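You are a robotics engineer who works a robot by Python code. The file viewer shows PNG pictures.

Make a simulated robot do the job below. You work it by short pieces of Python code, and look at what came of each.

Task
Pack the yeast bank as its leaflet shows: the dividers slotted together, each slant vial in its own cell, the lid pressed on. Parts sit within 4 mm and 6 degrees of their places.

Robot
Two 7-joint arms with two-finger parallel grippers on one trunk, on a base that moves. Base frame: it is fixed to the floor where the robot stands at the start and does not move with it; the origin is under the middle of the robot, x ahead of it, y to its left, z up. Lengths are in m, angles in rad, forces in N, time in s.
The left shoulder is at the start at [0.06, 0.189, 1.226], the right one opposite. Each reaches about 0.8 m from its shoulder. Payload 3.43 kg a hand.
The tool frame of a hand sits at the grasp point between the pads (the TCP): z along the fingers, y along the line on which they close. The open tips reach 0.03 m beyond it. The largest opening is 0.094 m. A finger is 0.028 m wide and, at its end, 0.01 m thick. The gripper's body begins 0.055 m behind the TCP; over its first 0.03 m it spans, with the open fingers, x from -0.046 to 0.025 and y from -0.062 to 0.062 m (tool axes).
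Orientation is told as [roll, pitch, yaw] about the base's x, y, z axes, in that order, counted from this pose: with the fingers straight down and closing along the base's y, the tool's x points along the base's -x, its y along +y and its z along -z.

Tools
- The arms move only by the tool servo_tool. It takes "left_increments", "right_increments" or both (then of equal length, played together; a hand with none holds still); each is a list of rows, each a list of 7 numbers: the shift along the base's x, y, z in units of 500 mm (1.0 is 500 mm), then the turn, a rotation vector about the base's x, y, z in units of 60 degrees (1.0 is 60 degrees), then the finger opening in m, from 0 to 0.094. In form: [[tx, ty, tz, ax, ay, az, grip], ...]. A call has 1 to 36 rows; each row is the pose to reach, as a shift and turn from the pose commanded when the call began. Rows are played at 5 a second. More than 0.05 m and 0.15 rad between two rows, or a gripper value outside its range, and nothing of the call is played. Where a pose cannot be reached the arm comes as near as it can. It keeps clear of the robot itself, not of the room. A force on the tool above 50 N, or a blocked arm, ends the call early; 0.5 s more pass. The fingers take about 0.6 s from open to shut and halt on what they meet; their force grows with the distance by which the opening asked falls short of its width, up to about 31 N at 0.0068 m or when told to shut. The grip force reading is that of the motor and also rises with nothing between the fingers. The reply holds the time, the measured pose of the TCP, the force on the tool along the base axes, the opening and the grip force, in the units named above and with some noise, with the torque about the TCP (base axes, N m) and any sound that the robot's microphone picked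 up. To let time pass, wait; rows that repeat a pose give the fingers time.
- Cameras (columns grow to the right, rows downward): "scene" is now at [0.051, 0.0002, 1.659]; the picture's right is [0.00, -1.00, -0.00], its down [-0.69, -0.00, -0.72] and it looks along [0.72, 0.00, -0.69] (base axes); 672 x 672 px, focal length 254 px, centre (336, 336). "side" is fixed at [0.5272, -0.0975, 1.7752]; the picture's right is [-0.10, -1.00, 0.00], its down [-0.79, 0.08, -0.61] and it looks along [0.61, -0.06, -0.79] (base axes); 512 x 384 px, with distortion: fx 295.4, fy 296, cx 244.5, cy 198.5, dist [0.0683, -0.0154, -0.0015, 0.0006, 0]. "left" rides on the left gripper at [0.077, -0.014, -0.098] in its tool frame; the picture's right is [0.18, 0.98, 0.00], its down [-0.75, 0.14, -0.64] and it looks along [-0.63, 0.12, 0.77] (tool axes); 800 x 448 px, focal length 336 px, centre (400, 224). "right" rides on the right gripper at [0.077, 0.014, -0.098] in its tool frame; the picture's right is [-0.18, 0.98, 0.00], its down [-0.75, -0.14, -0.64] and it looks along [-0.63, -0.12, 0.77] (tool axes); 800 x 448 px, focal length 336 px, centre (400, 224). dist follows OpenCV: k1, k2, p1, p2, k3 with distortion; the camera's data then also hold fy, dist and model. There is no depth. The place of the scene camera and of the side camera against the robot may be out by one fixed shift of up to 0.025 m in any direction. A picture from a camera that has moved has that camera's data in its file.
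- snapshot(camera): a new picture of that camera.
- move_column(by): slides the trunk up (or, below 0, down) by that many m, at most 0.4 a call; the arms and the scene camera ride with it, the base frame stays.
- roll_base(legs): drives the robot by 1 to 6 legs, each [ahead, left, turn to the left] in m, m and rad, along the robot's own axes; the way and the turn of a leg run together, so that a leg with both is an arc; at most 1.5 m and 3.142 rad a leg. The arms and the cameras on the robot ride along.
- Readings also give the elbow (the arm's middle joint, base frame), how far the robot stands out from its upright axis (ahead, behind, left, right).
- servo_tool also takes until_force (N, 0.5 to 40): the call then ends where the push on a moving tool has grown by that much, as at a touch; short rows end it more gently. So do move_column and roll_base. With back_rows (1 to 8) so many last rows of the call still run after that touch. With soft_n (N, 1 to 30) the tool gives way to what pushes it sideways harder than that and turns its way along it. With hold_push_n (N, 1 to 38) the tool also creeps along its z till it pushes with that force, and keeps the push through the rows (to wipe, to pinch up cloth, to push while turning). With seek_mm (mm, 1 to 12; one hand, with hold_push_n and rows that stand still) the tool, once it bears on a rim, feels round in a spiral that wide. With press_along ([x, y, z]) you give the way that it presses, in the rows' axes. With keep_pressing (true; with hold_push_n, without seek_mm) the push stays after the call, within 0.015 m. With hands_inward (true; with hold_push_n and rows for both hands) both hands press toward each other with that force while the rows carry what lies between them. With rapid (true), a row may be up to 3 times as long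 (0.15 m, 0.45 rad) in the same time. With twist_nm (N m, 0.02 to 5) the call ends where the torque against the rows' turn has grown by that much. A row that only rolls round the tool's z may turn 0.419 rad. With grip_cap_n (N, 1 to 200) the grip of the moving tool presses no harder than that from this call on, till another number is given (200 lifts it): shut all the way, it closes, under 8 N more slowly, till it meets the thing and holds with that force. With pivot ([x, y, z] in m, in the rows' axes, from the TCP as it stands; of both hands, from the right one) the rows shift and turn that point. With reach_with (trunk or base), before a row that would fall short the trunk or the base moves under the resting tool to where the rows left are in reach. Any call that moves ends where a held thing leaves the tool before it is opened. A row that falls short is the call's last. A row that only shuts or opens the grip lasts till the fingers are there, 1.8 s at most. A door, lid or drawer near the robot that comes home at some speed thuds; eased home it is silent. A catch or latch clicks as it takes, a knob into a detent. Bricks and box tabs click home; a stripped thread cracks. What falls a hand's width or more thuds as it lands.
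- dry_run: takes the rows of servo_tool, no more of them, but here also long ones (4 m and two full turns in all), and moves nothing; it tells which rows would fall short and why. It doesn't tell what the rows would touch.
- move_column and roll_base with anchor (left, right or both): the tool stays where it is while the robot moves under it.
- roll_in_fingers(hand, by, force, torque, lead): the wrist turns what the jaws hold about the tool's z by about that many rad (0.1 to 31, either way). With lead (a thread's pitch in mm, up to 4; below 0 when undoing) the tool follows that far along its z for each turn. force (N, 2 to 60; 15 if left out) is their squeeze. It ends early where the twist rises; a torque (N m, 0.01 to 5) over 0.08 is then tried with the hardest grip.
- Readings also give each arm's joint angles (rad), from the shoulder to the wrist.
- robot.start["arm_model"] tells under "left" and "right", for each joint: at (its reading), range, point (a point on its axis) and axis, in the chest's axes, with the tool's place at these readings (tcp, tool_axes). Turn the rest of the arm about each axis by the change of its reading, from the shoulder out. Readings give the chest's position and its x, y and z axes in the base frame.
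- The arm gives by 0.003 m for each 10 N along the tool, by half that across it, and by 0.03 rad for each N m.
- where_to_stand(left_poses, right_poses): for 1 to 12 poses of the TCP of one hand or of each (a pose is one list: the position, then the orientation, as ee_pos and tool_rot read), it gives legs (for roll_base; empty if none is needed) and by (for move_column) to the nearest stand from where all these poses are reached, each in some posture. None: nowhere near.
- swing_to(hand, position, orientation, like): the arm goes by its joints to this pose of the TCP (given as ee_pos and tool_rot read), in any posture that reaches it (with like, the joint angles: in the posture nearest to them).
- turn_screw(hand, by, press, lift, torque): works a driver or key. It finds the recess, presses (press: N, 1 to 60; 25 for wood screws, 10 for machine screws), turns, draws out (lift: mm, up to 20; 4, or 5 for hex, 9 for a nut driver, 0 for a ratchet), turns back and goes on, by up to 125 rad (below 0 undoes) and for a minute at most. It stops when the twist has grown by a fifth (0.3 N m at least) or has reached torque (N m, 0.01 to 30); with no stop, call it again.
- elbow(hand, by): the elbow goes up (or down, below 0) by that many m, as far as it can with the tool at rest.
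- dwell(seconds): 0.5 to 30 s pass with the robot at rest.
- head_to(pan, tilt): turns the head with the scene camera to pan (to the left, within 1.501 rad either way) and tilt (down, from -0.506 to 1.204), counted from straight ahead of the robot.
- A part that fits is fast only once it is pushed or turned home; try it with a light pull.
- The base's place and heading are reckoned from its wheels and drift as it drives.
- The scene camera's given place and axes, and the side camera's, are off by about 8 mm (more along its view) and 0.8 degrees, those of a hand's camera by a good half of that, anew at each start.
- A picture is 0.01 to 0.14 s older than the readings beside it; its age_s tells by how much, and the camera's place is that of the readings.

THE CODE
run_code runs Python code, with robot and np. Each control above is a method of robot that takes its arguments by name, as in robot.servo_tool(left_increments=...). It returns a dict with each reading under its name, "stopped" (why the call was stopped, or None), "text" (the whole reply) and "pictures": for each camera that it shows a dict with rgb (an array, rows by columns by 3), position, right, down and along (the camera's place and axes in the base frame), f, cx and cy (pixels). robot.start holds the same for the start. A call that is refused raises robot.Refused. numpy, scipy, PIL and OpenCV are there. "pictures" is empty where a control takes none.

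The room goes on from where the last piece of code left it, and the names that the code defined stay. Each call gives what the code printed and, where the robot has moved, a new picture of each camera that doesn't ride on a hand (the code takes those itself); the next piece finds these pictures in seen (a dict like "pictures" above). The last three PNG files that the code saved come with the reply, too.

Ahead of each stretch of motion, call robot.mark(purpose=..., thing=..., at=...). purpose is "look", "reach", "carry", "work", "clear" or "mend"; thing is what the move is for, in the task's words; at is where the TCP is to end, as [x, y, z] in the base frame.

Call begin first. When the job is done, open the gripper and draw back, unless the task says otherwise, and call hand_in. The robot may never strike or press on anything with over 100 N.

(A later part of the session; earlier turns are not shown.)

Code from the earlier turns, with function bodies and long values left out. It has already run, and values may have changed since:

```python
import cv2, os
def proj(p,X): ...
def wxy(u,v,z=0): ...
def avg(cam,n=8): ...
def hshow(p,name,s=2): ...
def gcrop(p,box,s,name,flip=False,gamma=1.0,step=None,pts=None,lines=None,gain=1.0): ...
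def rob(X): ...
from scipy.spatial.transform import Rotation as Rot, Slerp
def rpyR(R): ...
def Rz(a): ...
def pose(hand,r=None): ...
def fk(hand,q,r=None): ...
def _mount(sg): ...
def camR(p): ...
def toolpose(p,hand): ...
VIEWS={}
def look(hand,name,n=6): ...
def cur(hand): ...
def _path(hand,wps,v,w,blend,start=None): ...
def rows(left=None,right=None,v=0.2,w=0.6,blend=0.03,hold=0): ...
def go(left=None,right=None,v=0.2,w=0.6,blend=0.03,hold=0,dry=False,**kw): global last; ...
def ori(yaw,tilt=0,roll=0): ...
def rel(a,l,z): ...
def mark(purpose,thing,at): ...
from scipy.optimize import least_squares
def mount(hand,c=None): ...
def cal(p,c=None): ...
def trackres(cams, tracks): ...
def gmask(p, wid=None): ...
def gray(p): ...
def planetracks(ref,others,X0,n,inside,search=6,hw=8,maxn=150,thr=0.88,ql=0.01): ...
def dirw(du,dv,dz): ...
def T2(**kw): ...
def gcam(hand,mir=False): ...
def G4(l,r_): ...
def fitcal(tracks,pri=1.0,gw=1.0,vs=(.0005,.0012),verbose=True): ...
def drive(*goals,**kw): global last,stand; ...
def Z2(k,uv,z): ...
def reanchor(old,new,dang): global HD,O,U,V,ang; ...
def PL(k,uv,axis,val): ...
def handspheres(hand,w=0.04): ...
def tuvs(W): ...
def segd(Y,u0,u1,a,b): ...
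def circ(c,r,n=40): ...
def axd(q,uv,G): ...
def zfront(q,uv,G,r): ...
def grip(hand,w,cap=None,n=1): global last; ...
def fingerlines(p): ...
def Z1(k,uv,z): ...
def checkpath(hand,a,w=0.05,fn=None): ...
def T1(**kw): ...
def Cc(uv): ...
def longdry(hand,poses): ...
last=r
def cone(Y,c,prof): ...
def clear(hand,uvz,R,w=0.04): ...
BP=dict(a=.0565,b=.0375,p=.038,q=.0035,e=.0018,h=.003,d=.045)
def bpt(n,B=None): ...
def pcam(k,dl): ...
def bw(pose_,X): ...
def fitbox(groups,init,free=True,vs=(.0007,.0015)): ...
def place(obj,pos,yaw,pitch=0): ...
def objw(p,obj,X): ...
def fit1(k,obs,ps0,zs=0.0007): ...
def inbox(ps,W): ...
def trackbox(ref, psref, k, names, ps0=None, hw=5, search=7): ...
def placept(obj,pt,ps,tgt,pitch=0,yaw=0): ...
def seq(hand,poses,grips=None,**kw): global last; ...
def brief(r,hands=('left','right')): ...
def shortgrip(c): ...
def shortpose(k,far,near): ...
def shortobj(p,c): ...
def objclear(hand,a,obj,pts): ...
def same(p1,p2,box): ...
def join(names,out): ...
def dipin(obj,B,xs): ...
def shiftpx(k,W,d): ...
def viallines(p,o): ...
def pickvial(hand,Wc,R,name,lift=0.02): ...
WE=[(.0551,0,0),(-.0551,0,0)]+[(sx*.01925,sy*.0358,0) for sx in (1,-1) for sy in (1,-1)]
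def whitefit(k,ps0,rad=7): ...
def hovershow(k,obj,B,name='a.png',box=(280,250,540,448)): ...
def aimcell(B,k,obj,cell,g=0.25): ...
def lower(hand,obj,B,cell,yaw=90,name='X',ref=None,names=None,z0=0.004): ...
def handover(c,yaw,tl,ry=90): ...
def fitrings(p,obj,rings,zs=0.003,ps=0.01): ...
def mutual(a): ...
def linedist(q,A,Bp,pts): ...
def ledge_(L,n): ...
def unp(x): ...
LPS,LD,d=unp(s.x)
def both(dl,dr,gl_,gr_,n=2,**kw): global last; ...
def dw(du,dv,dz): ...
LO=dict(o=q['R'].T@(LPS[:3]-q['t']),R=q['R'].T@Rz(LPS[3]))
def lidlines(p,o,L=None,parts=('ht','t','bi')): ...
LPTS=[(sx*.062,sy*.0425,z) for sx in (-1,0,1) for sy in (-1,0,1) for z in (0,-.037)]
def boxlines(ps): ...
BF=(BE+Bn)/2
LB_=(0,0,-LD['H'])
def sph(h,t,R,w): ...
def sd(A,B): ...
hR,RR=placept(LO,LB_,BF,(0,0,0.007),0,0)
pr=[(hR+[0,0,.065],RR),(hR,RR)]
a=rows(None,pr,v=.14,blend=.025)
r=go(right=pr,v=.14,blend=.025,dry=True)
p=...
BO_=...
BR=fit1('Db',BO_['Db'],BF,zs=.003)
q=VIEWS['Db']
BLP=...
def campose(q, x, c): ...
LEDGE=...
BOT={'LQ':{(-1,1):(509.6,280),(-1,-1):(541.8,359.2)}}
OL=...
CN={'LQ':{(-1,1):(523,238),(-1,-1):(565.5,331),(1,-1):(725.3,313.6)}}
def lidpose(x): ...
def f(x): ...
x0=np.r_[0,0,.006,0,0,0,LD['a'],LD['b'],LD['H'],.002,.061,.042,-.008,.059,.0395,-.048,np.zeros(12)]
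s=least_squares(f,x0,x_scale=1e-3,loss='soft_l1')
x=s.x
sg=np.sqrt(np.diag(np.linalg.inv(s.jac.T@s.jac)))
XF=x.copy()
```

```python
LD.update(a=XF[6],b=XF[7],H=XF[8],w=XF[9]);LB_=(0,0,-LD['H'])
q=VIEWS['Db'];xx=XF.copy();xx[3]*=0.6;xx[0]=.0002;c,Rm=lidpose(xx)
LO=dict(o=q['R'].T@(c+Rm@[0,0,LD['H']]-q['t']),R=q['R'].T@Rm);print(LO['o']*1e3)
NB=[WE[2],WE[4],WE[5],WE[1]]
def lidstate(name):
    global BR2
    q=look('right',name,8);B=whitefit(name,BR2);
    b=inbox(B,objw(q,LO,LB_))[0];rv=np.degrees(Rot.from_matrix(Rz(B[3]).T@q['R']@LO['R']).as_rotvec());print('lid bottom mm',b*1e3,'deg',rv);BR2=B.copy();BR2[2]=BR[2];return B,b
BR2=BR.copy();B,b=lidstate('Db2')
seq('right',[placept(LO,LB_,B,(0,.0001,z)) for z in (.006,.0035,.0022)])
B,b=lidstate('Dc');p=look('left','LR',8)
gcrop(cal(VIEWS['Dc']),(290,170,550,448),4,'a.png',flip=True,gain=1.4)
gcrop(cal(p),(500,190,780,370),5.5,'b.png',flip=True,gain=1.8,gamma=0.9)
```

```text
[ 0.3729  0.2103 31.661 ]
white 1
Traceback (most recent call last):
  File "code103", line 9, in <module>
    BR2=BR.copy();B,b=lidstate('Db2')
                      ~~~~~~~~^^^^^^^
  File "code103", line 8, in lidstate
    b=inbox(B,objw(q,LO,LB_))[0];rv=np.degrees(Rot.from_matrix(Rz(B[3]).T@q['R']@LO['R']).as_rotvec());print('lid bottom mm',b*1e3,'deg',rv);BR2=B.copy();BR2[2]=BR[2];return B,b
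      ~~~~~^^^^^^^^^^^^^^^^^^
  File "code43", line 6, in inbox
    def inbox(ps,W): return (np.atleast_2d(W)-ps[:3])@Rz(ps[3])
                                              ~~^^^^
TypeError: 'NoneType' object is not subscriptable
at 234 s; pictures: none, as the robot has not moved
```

```python
def whitefit2(k,ps0,names,rad=5,zs=.002):
    q=cal(VIEWS[k]);im=cv2.GaussianBlur(q['rgbf'].min(2).astype(np.float32),(0,0),0.8);obs={}
    sat=cv2.dilate((im>240).astype(np.uint8),np.ones((7,7),np.uint8))>0;im[sat]=0
    for n in names:
        c=proj(q,bw(ps0,n))[0];x,y=np.round(c-.5).astype(int)
        if min(x,y)<rad+4:continue
        sub=im[y-rad:y+rad+1,x-rad:x+rad+1];j,i=np.unravel_index(sub.argmax(),sub.shape)
        if min(i,j)==0 or max(i,j)==2*rad or sub.max()<1.2*np.median(sub):continue
        x+=i-rad;y+=j-rad;sub=im[y-4:y+5,x-4:x+5]
        if sat[y-2:y+3,x-2:x+3].any():continue
        w_=np.clip(sub-(0.82*sub.max()),0,None);yy,xx=np.mgrid[-4:5,-4:5]
        obs[n]=(800-(x+.5+(w_*xx).sum()/w_.sum()),448-(y+.5+(w_*yy).sum()/w_.sum()))
    print({n:np.round(v,1).tolist() for n,v in obs.items()});return fit1(k,obs,ps0,zs) if len(obs)>=3 else ps0
def lidstate(name):
    global BR2
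    q=look('right',name,8);B=whitefit2(name,BR2,NB,zs=.0007)
    b=inbox(B,objw(q,LO,LB_))[0];rv=np.degrees(Rot.from_matrix(Rz(B[3]).T@q['R']@LO['R']).as_rotvec());print('lid bottom mm',b*1e3,'deg',rv);BR2=B.copy();BR2[2]=BR[2];return B,b
BR2=BR.copy();B,b=lidstate('Db2')
if abs(b[1]-.0011)<.0006 and abs(b[0])<.001:
    seq('right',[placept(LO,LB_,B,(0,.0001,z)) for z in (.006,.0035,.0022)])
    B,b=lidstate('Dc');p=look('left','LR',8)
    gcrop(cal(VIEWS['Dc']),(290,170,550,448),4,'a.png',flip=True,gain=1.4)
    gcrop(cal(p),(500,190,780,370),5.5,'b.png',flip=True,gain=1.8,gamma=0.9)
```

```text
{(0.01925, 0.0358, 0): [332.6, 296.0], (-0.01925, -0.0358, 0): [465.7, 337.5], (-0.0551, 0, 0): [417.0, 424.3]}
box [1.357 0.098 0.873] yaw -0.36 rms px 0.27
lid bottom mm [0.2116 1.1724 8.6942] deg [-0.1284  0.0155 -0.4417]
right uvz [1.362  0.0977 0.9436] rpy [ 0.14  8.11 -0.15] F [0.0, 0.3, -0.5] T [0.0, 0.02, -0.01] w 0.0132 gf 31.2
 t 234.6 stopped None chest z 1.2073 {}
{(0.01925, 0.0358, 0): [328.4, 292.4], (-0.01925, 0.0358, 0): [333.5, 360.7], (-0.01925, -0.0358, 0): [464.9, 336.3], (-0.0551, 0, 0): [413.7, 425.6]}
box [1.3567 0.0984 0.8724] yaw -0.35 rms px 0.28
lid bottom mm [ 0.48   -0.4291  1.941 ] deg [-0.0782 -0.0283  0.1446]
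at 235 s; pictures: scene, side, a.png, b.png
```

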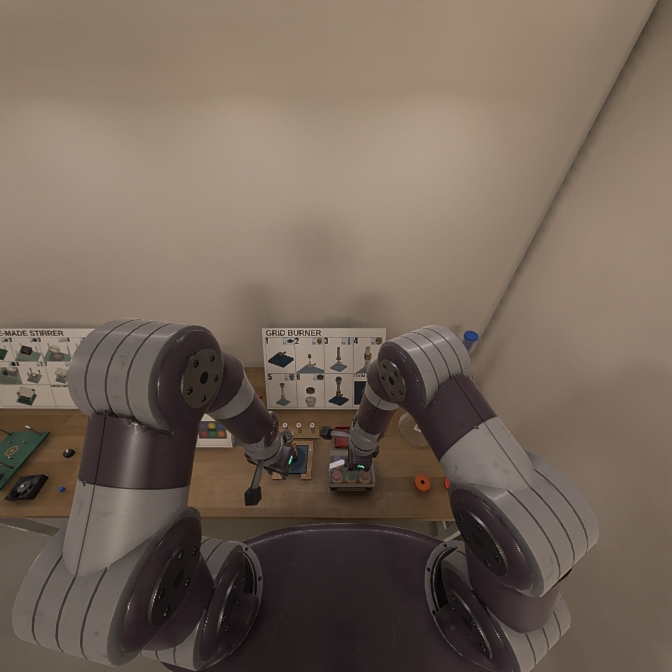

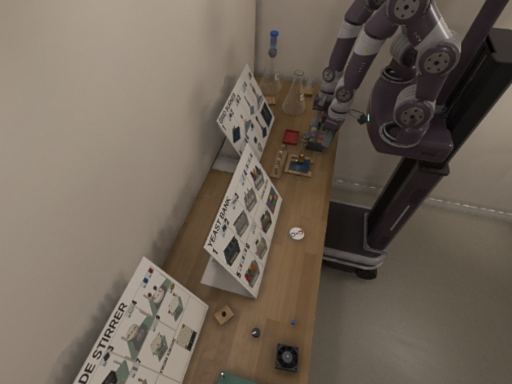

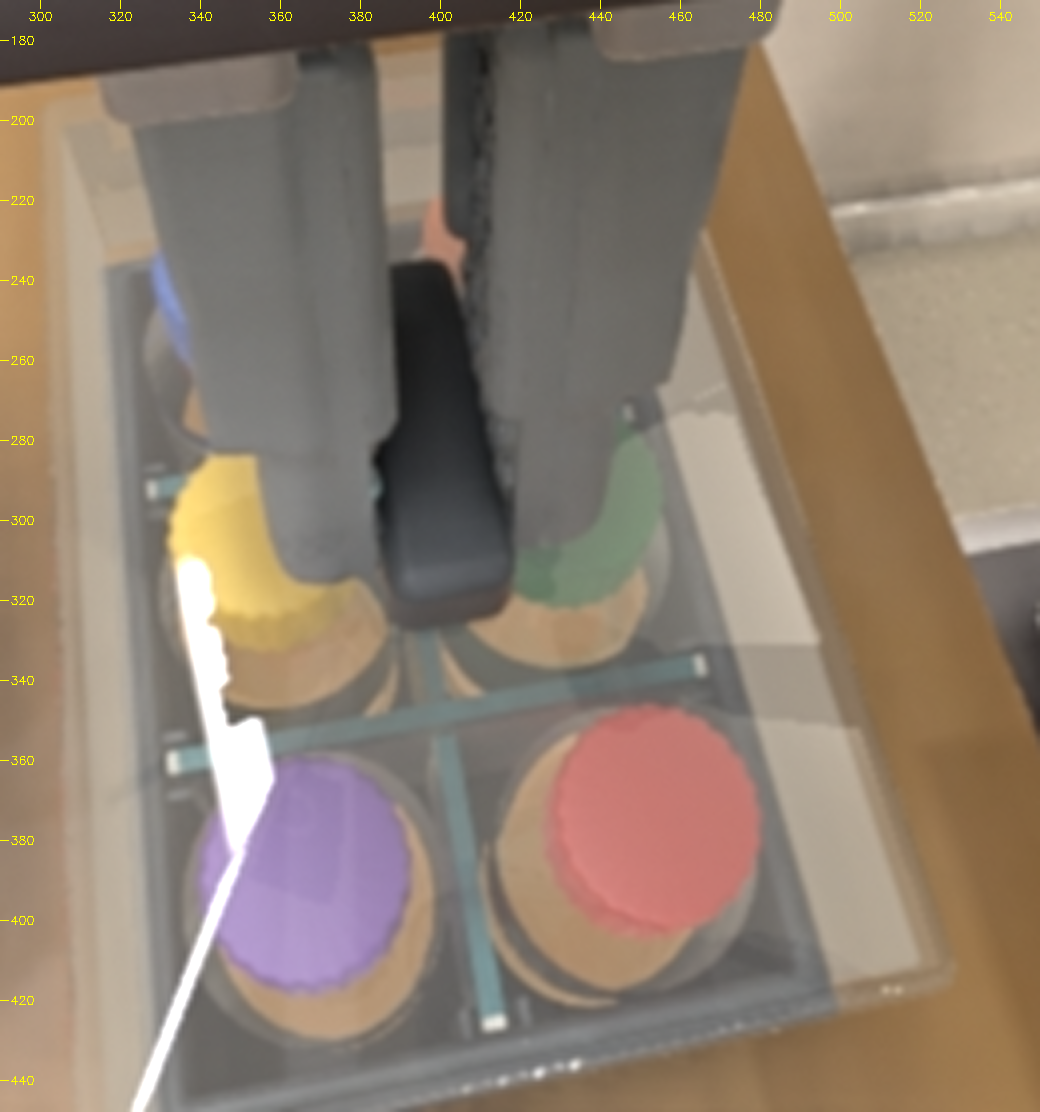

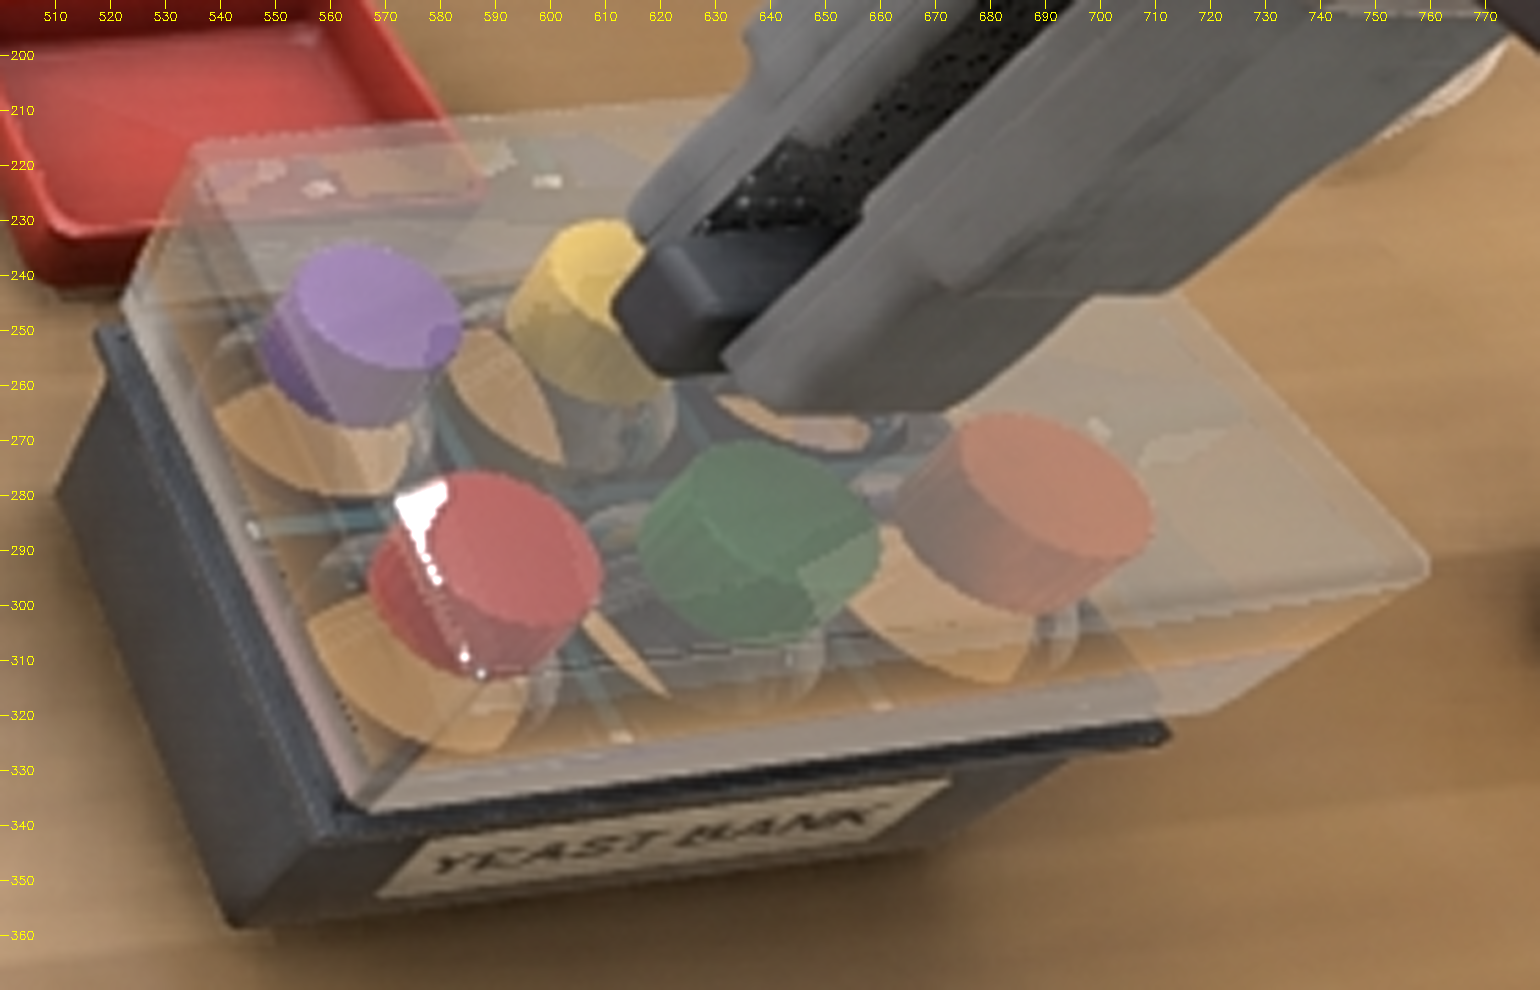

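```python
t0,Rs=cur('right')
d=Rz(B[3])@np.array([-.00025,.00025,0])
seq('right',[(t0+d+[0,0,-z],Rs) for z in (.001,.002,.003,.004,.005,.006,.007,.008,.009,.010,.011)],until_force=5)
print(last['text'])
B,b=lidstate('Dd');p=look('left','LS',8)
gcrop(cal(VIEWS['Dd']),(290,170,550,448),4,'a.png',flip=True,gain=1.4)
gcrop(cal(p),(500,190,780,370),5.5,'b.png',flip=True,gain=1.8,gamma=0.9)
```

```text
right uvz [1.3597 0.0976 0.9383] rpy [ 0.06  8.11 -0.23] F [-0.6, 0.0, 0.0] T [-0.01, -0.01, -0.01] w 0.0132 gf 31.2
 t 236.9 stopped stopped in row 9 (right hand): the force on the tool changed by as much as was asked; the commanded pose now lies on the row's line, as far along as the tool got chest z 1.2073 {}
time_s: 236.9
left_ee_pos: [1.3882, -0.5112, 1.0085]
left_tool_rot: [-0.002, -0.033, 0.835]
left_contact_force: [-0.2, 0.8, 0.8]
left_torque: [0.0, -0.02, -0.01]
left_gripper_width: 0.0265
left_finger_force: 0.2
left_joint angles: [-0.161, 0.073, 0.55, 2.347, 0.047, 0.136, -0.194]
left_elbow: [1.339, -0.5837, 1.4772]
right_ee_pos: [1.5726, -0.5527, 0.9391]
right_tool_rot: [0.001, 0.144, -0.432]
right_contact_force: [-0.6, 0.0, 0.0]
right_torque: [-0.01, -0.01, -0.01]
right_gripper_width: 0.0132
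right_finger_force: 31.2
right_joint angles: [-0.459, 0.361, 0.702, 1.929, 0.99, 0.152, 1.051]
right_elbow: [1.6013, -0.642, 1.4036]
right joints allow a turn about the tool's z of: [2.967, -4.712]
trunk travel left (down, up): [-0.781, 0.209]
robot x, y, heading: [1.4112, -0.8298, 1.139]
stands out: [0.368, 0.254, 0.264, 0.276]
chest position: [1.4107, -0.8277, 1.2073]
chest axes: [[0.4161, 0.9093, -0.001], [-0.9093, 0.4161, -0.0003], [0.0001, 0.001, 1.0]]
head pan, tilt: [0.003, 0.763]
stopped in row 9 (right hand): the force on the tool changed by as much as was asked; the commanded pose now lies on the row's line, as far along as the tool got
{(0.01925, 0.0358, 0): [326.7, 287.2], (-0.01925, 0.0358, 0): [332.2, 356.7], (-0.01925, -0.0358, 0): [467.2, 330.2], (-0.0551, 0, 0): [414.3, 423.2]}
box [1.3553 0.098  0.8731] yaw -0.28 rms px 0.72
lid bottom mm [-0.3555 -0.2164 -4.179 ] deg [-0.1538 -0.0291 -0.0004]
at 237 s; pictures: scene, side, a.png, b.png
```

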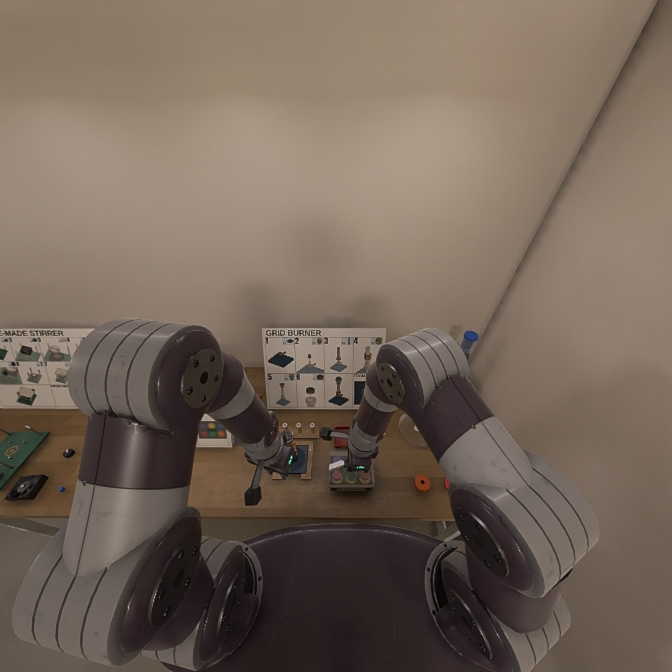

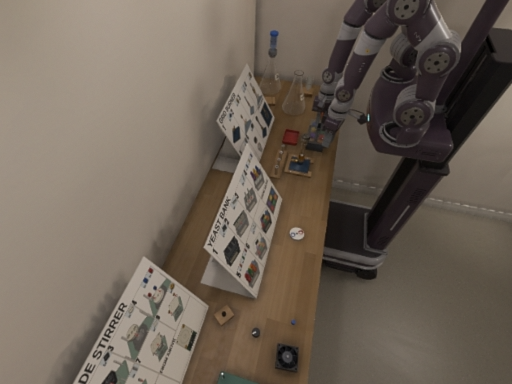

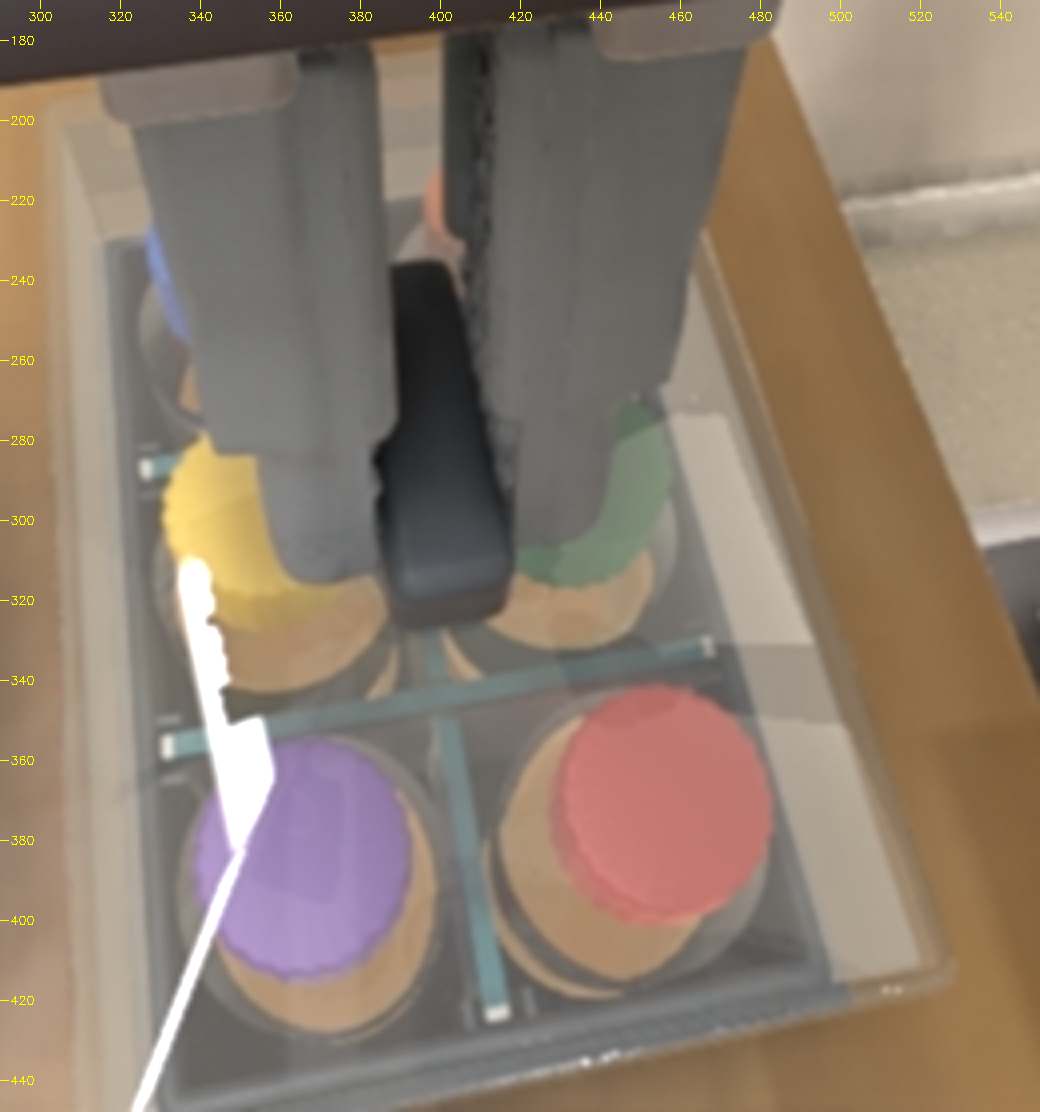

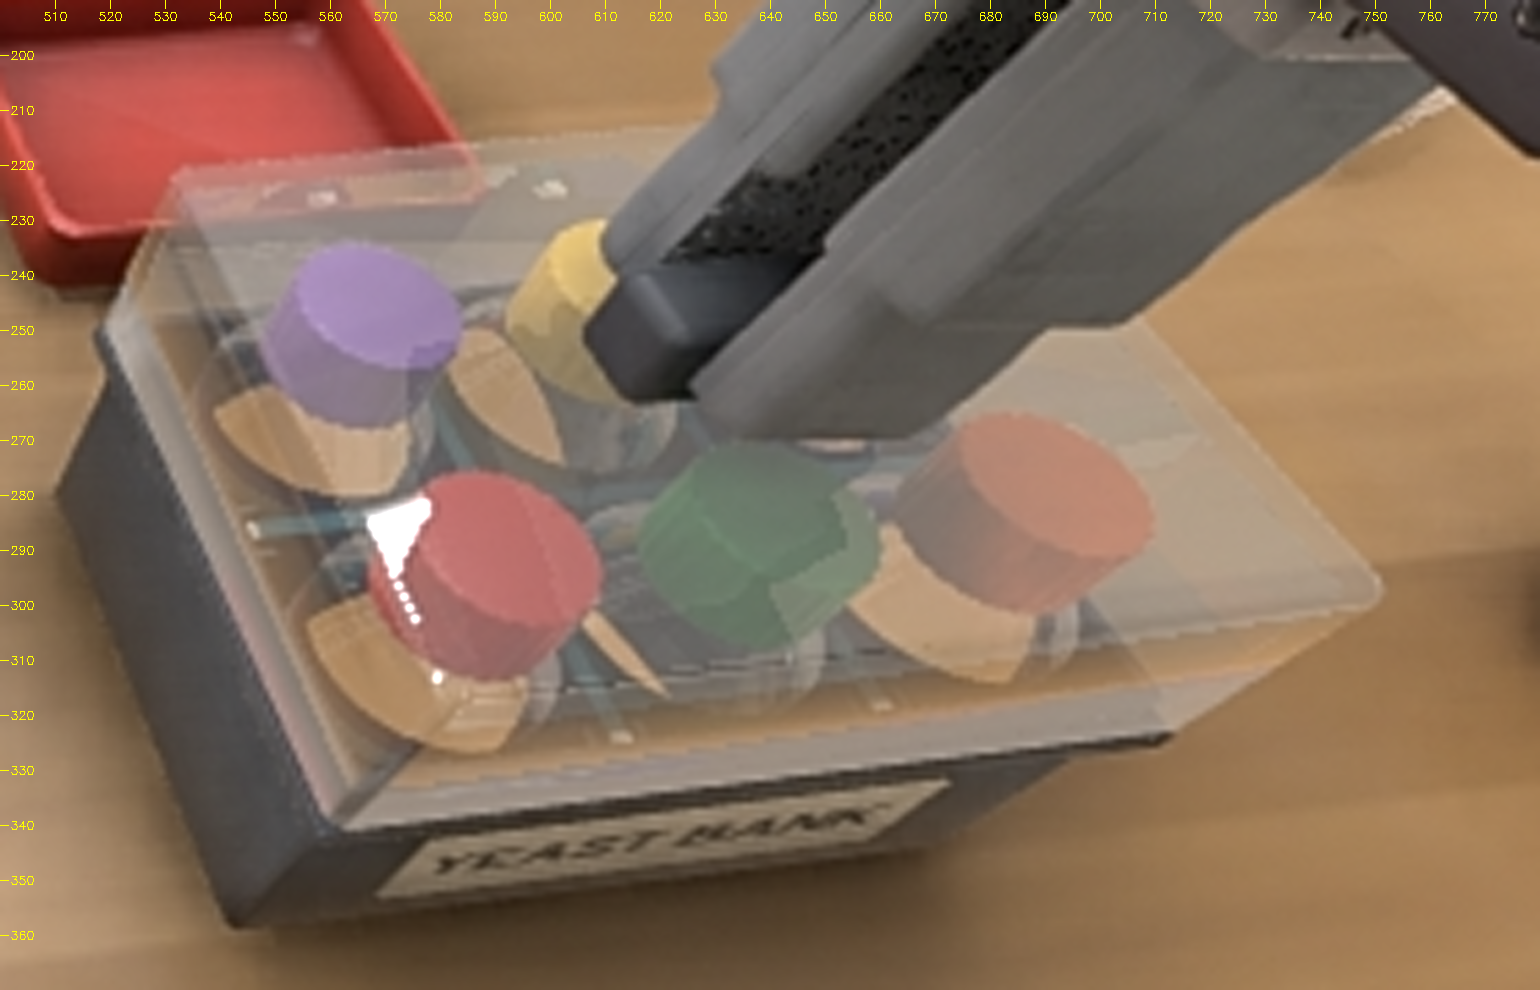

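```python
t0,Rs=cur('right');tseat0=t0.copy()
mark('work','lid',t0-[0,0,.002])
seq('right',[(t0+[0,0,-z],Rs) for z in np.arange(1,13)*.0015],until_force=30)
print('\n'.join(l for l in last['text'].split('\n') if not l.startswith(('left','chest','head','robot','stands','trunk'))))
B,b=lidstate('De');p=look('left','LT',8)
gcrop(cal(VIEWS['De']),(290,170,550,448),4,'a.png',flip=True,gain=1.4)
gcrop(cal(p),(500,190,780,370),5.5,'b.png',flip=True,gain=1.8,gamma=0.9)
```

```text
right uvz [1.3609 0.0988 0.9366] rpy [ 0.3   8.1  -0.12] F [-1.2, -0.9, 1.7] T [0.17, -0.03, -0.03] w 0.0132 gf 31.1
 t 239.2 stopped stopped in row 9 (right hand): the force on the tool changed by as much as was asked; the commanded pose now lies on the row's line, as far along as the tool got chest z 1.2085 {'heard': 'snap'}
time_s: 239.2
right_ee_pos: [1.5724, -0.5529, 0.9364]
right_tool_rot: [0.004, 0.145, -0.428]
right_contact_force: [-1.2, -0.9, 1.7]
right_torque: [0.17, -0.03, -0.03]
right_gripper_width: 0.0132
right_finger_force: 31.1
right_joint angles: [-0.456, 0.356, 0.717, 1.916, 0.998, 0.152, 1.038]
right_elbow: [1.6019, -0.6389, 1.401]
right joints allow a turn about the tool's z of: [2.967, -4.712]
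heard: snap
stopped in row 9 (right hand): the force on the tool changed by as much as was asked; the commanded pose now lies on the row's line, as far along as the tool got
{(0.01925, 0.0358, 0): [326.9, 286.0], (-0.01925, 0.0358, 0): [332.3, 355.7], (-0.0551, 0, 0): [414.8, 422.3]}
box [1.3567 0.0992 0.8722] yaw -0.48 rms px 0.33
lid bottom mm [-0.5403 -0.01   -4.9065] deg [ 0.0897 -0.0385  0.2773]
at 239 s; pictures: scene, side, a.png, b.png
```

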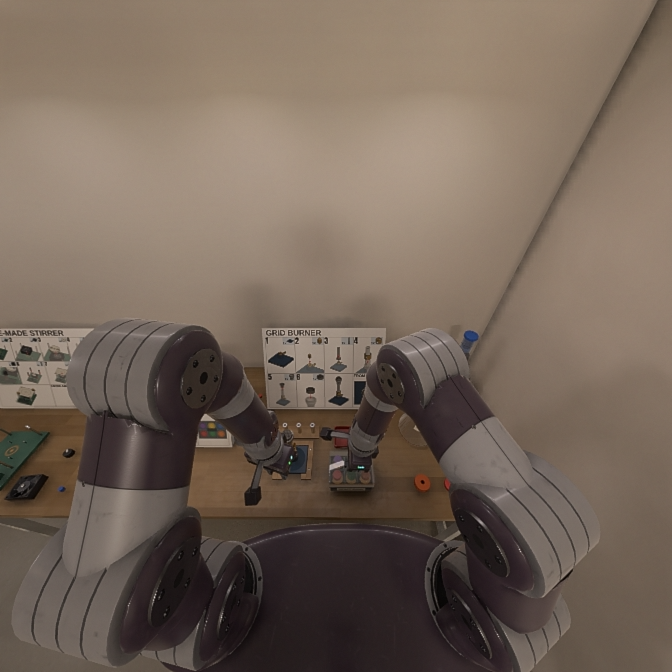

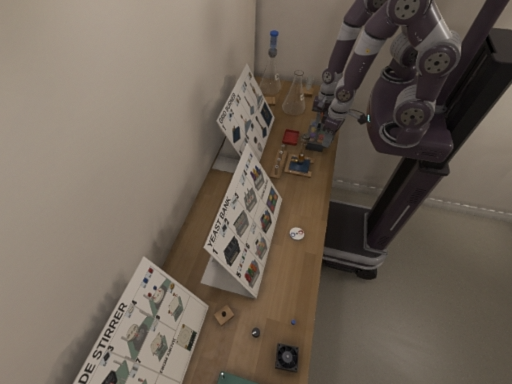

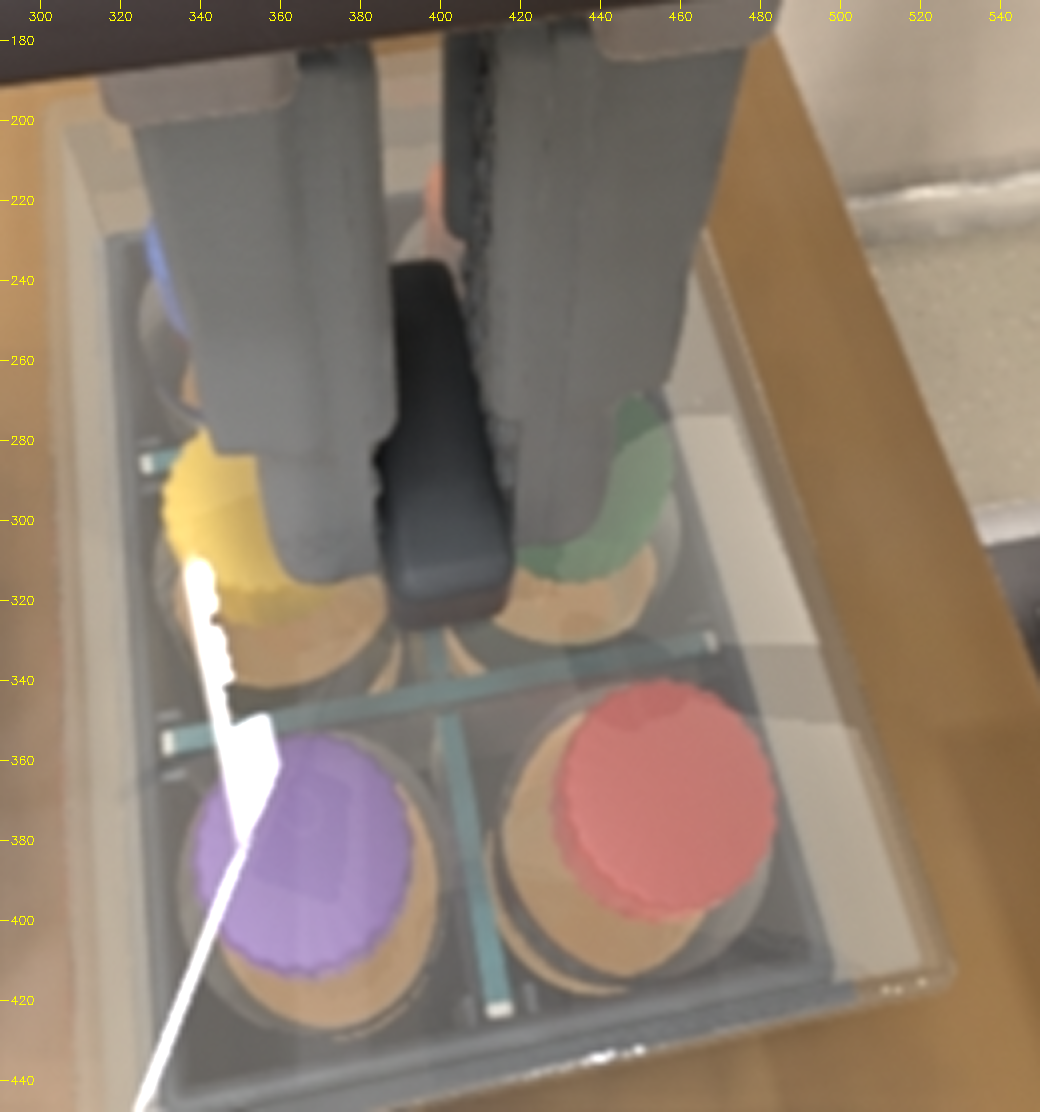

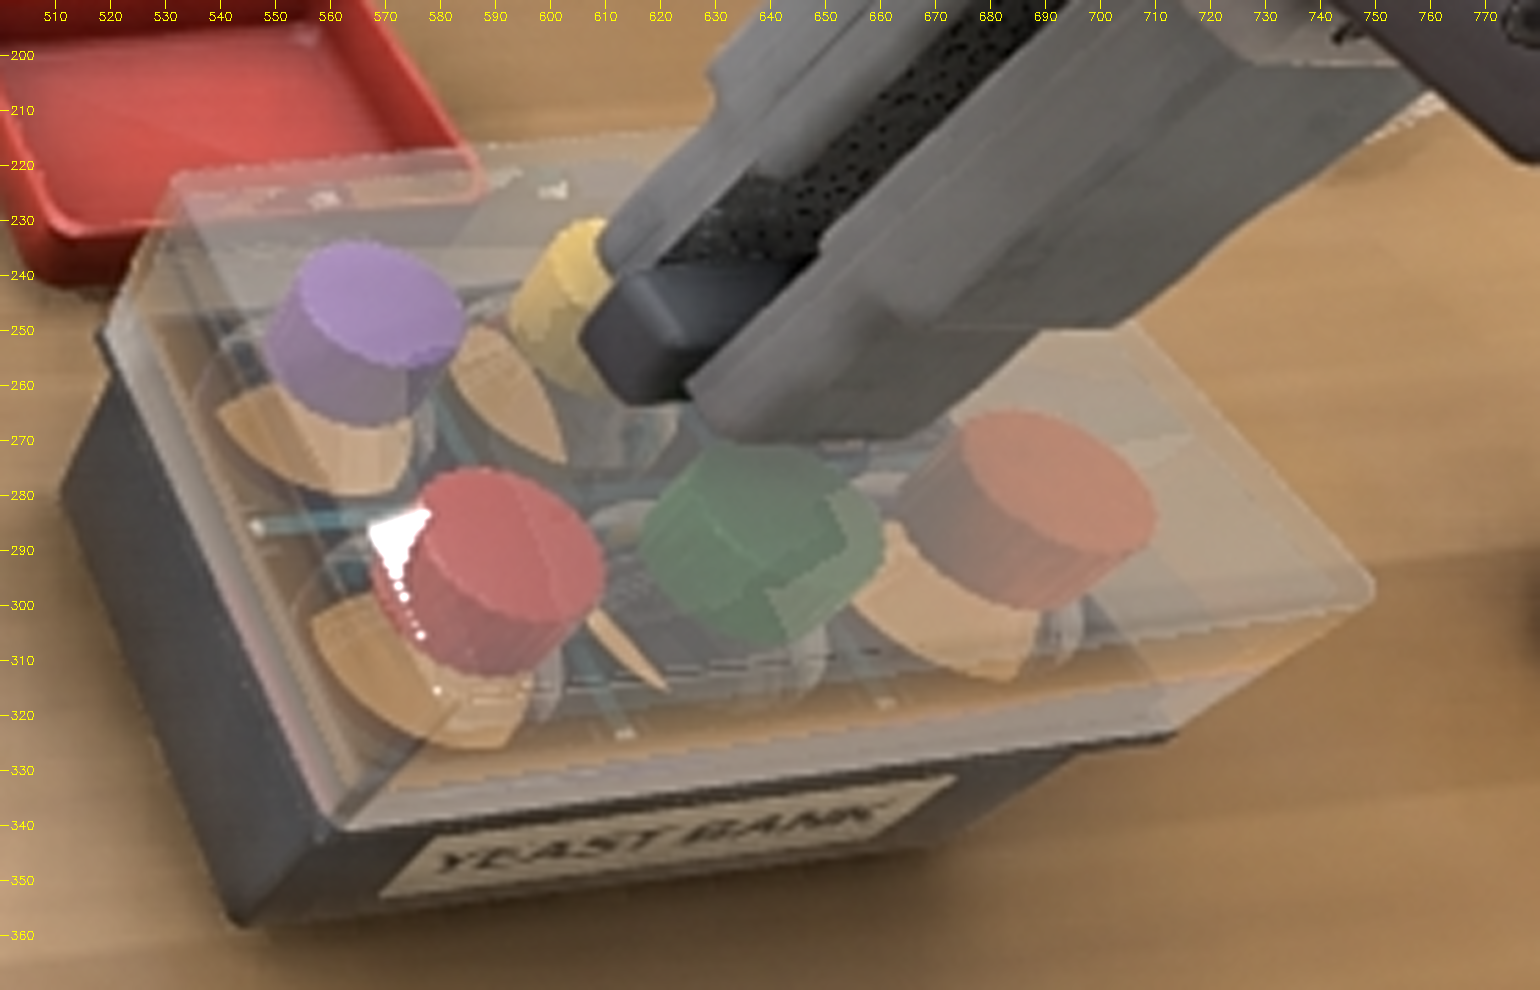

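```python
t0,Rs=cur('right');tseat=t0.copy()
mark('work','lid',t0+[0,0,.0035])
seq('right',[(t0+[0,0,z],Rs) for z in (.0012,.0024,.0035,.0035,.0035)],until_force=8)
B,b=lidstate('Df');p=look('left','LU',8)
print((cur('right')[0]-tseat)*1e3)
gcrop(cal(p),(500,190,780,370),5.5,'b.png',flip=True,gain=1.8,gamma=0.9)
```

```text
right uvz [1.3612 0.0986 0.9386] rpy [ 0.06  8.01 -0.19] F [0.6, 0.0, -5.5] T [-0.02, -0.01, -0.01] w 0.0132 gf 31.0
 t 240.3 stopped None chest z 1.2088 {'left_mean force': [0.4, 0.3, 0.36], 'right_mean force': [0.28, -0.5, -5.18]}
{(0.01925, 0.0358, 0): [326.8, 286.0], (-0.01925, 0.0358, 0): [332.3, 355.6], (-0.01925, -0.0358, 0): [467.6, 329.2], (-0.0551, 0, 0): [414.9, 422.4]}
box [1.3573 0.0987 0.8737] yaw -0.24 rms px 0.68
lid bottom mm [-0.7621 -0.0344 -4.4436] deg [-0.1494 -0.1333 -0.0057]
[ 0.1451 -0.3226  1.9616]
at 240 s; pictures: scene, side, b.png
```

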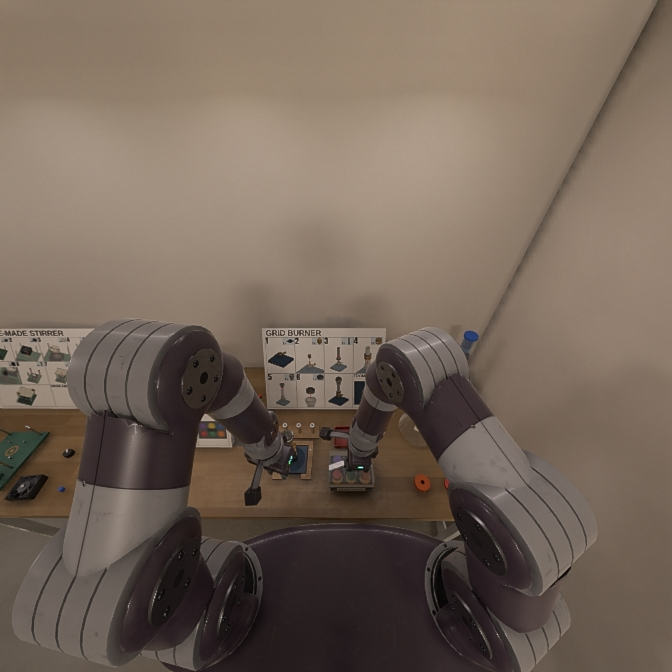

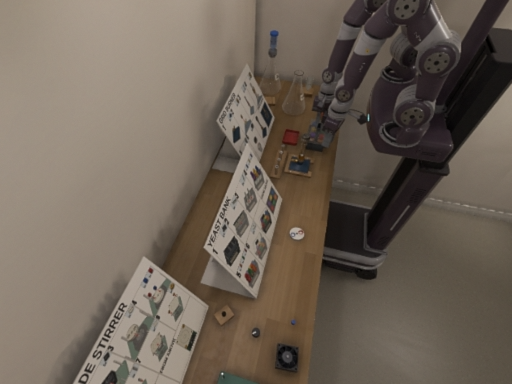

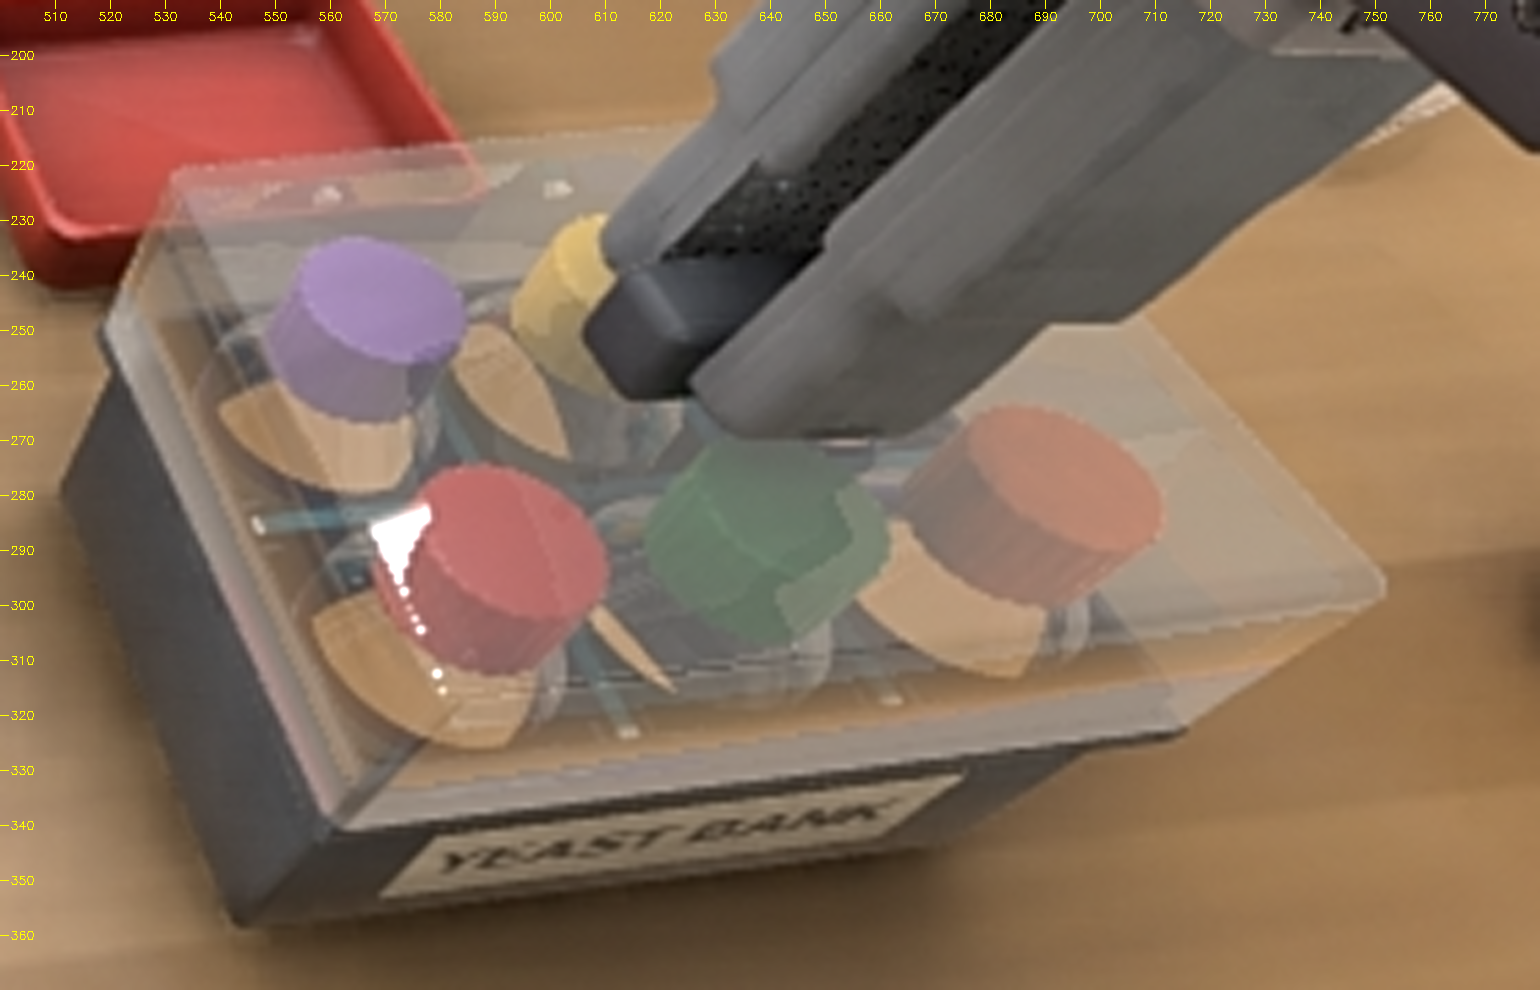

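```python
t0,Rs=cur('right')
END=wxy(1.50,0.085,1.07)
mark('clear','lid',END)
seq('right',[(t0+[0,0,-z],Rs) for z in (.0017,.0033,.0033)])
if last['right_contact_force'][2]>-2.5:
    grip('right',0.04,n=2)
    t0,Rs=cur('right');pr=[(t0+[0,0,.06],Rs,0.05),(END,Rs,0.06)]
    r=go(right=pr,v=.14,dry=True);print(checkpath('right',rows(None,pr),.06))
    if 'every row' in r['text'] and last['right_gripper_width']>.03:
        go(right=pr,v=.14,blend=.025)
        p=look('left','LV',10);hshow(p,'a.png')
        gcrop(cal(p),(500,190,780,370),5.5,'b.png',flip=True,gain=1.8,gamma=0.9)
        c=avg('scene',8);gcrop(c,(310,435,395,505),10,'c.png',gain=1.5)
```

```text
right uvz [1.3604 0.099  0.9362] rpy [ 0.23  8.16 -0.15] F [-0.7, -0.4, -0.1] T [0.05, 0.07, 0.04] w 0.0132 gf 31.3
 t 241.2 stopped None chest z 1.2089 {}
right uvz [1.3608 0.0992 0.9359] rpy [ 0.17  8.15 -0.18] F [-0.3, 0.0, -1.2] T [0.01, -0.02, -0.01] w 0.04 gf 0.0
 t 242.1 stopped None chest z 1.2088 {'left_mean force': [0.07, -0.13, 0.08], 'right_mean force': [-0.77, -0.05, -0.12]}
10 rows every row is in reach
{'wall': 0.376, 'wall2': 0.269, 'l2': 0.342, 'l3': 0.204, 'saison': 0.114, 'ale': 0.308, 'burner': 0.097, 'tube': 0.244}
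right uvz [1.4996 0.0831 1.0709] rpy [ 0.07  8.13 -0.12] F [-0.2, -1.0, -0.2] T [0.0, 0.02, 0.0] w 0.06 gf 0.0
 t 244.6 stopped None chest z 1.2058 {}
at 245 s; pictures: scene, side, a.png, b.png, c.png
```

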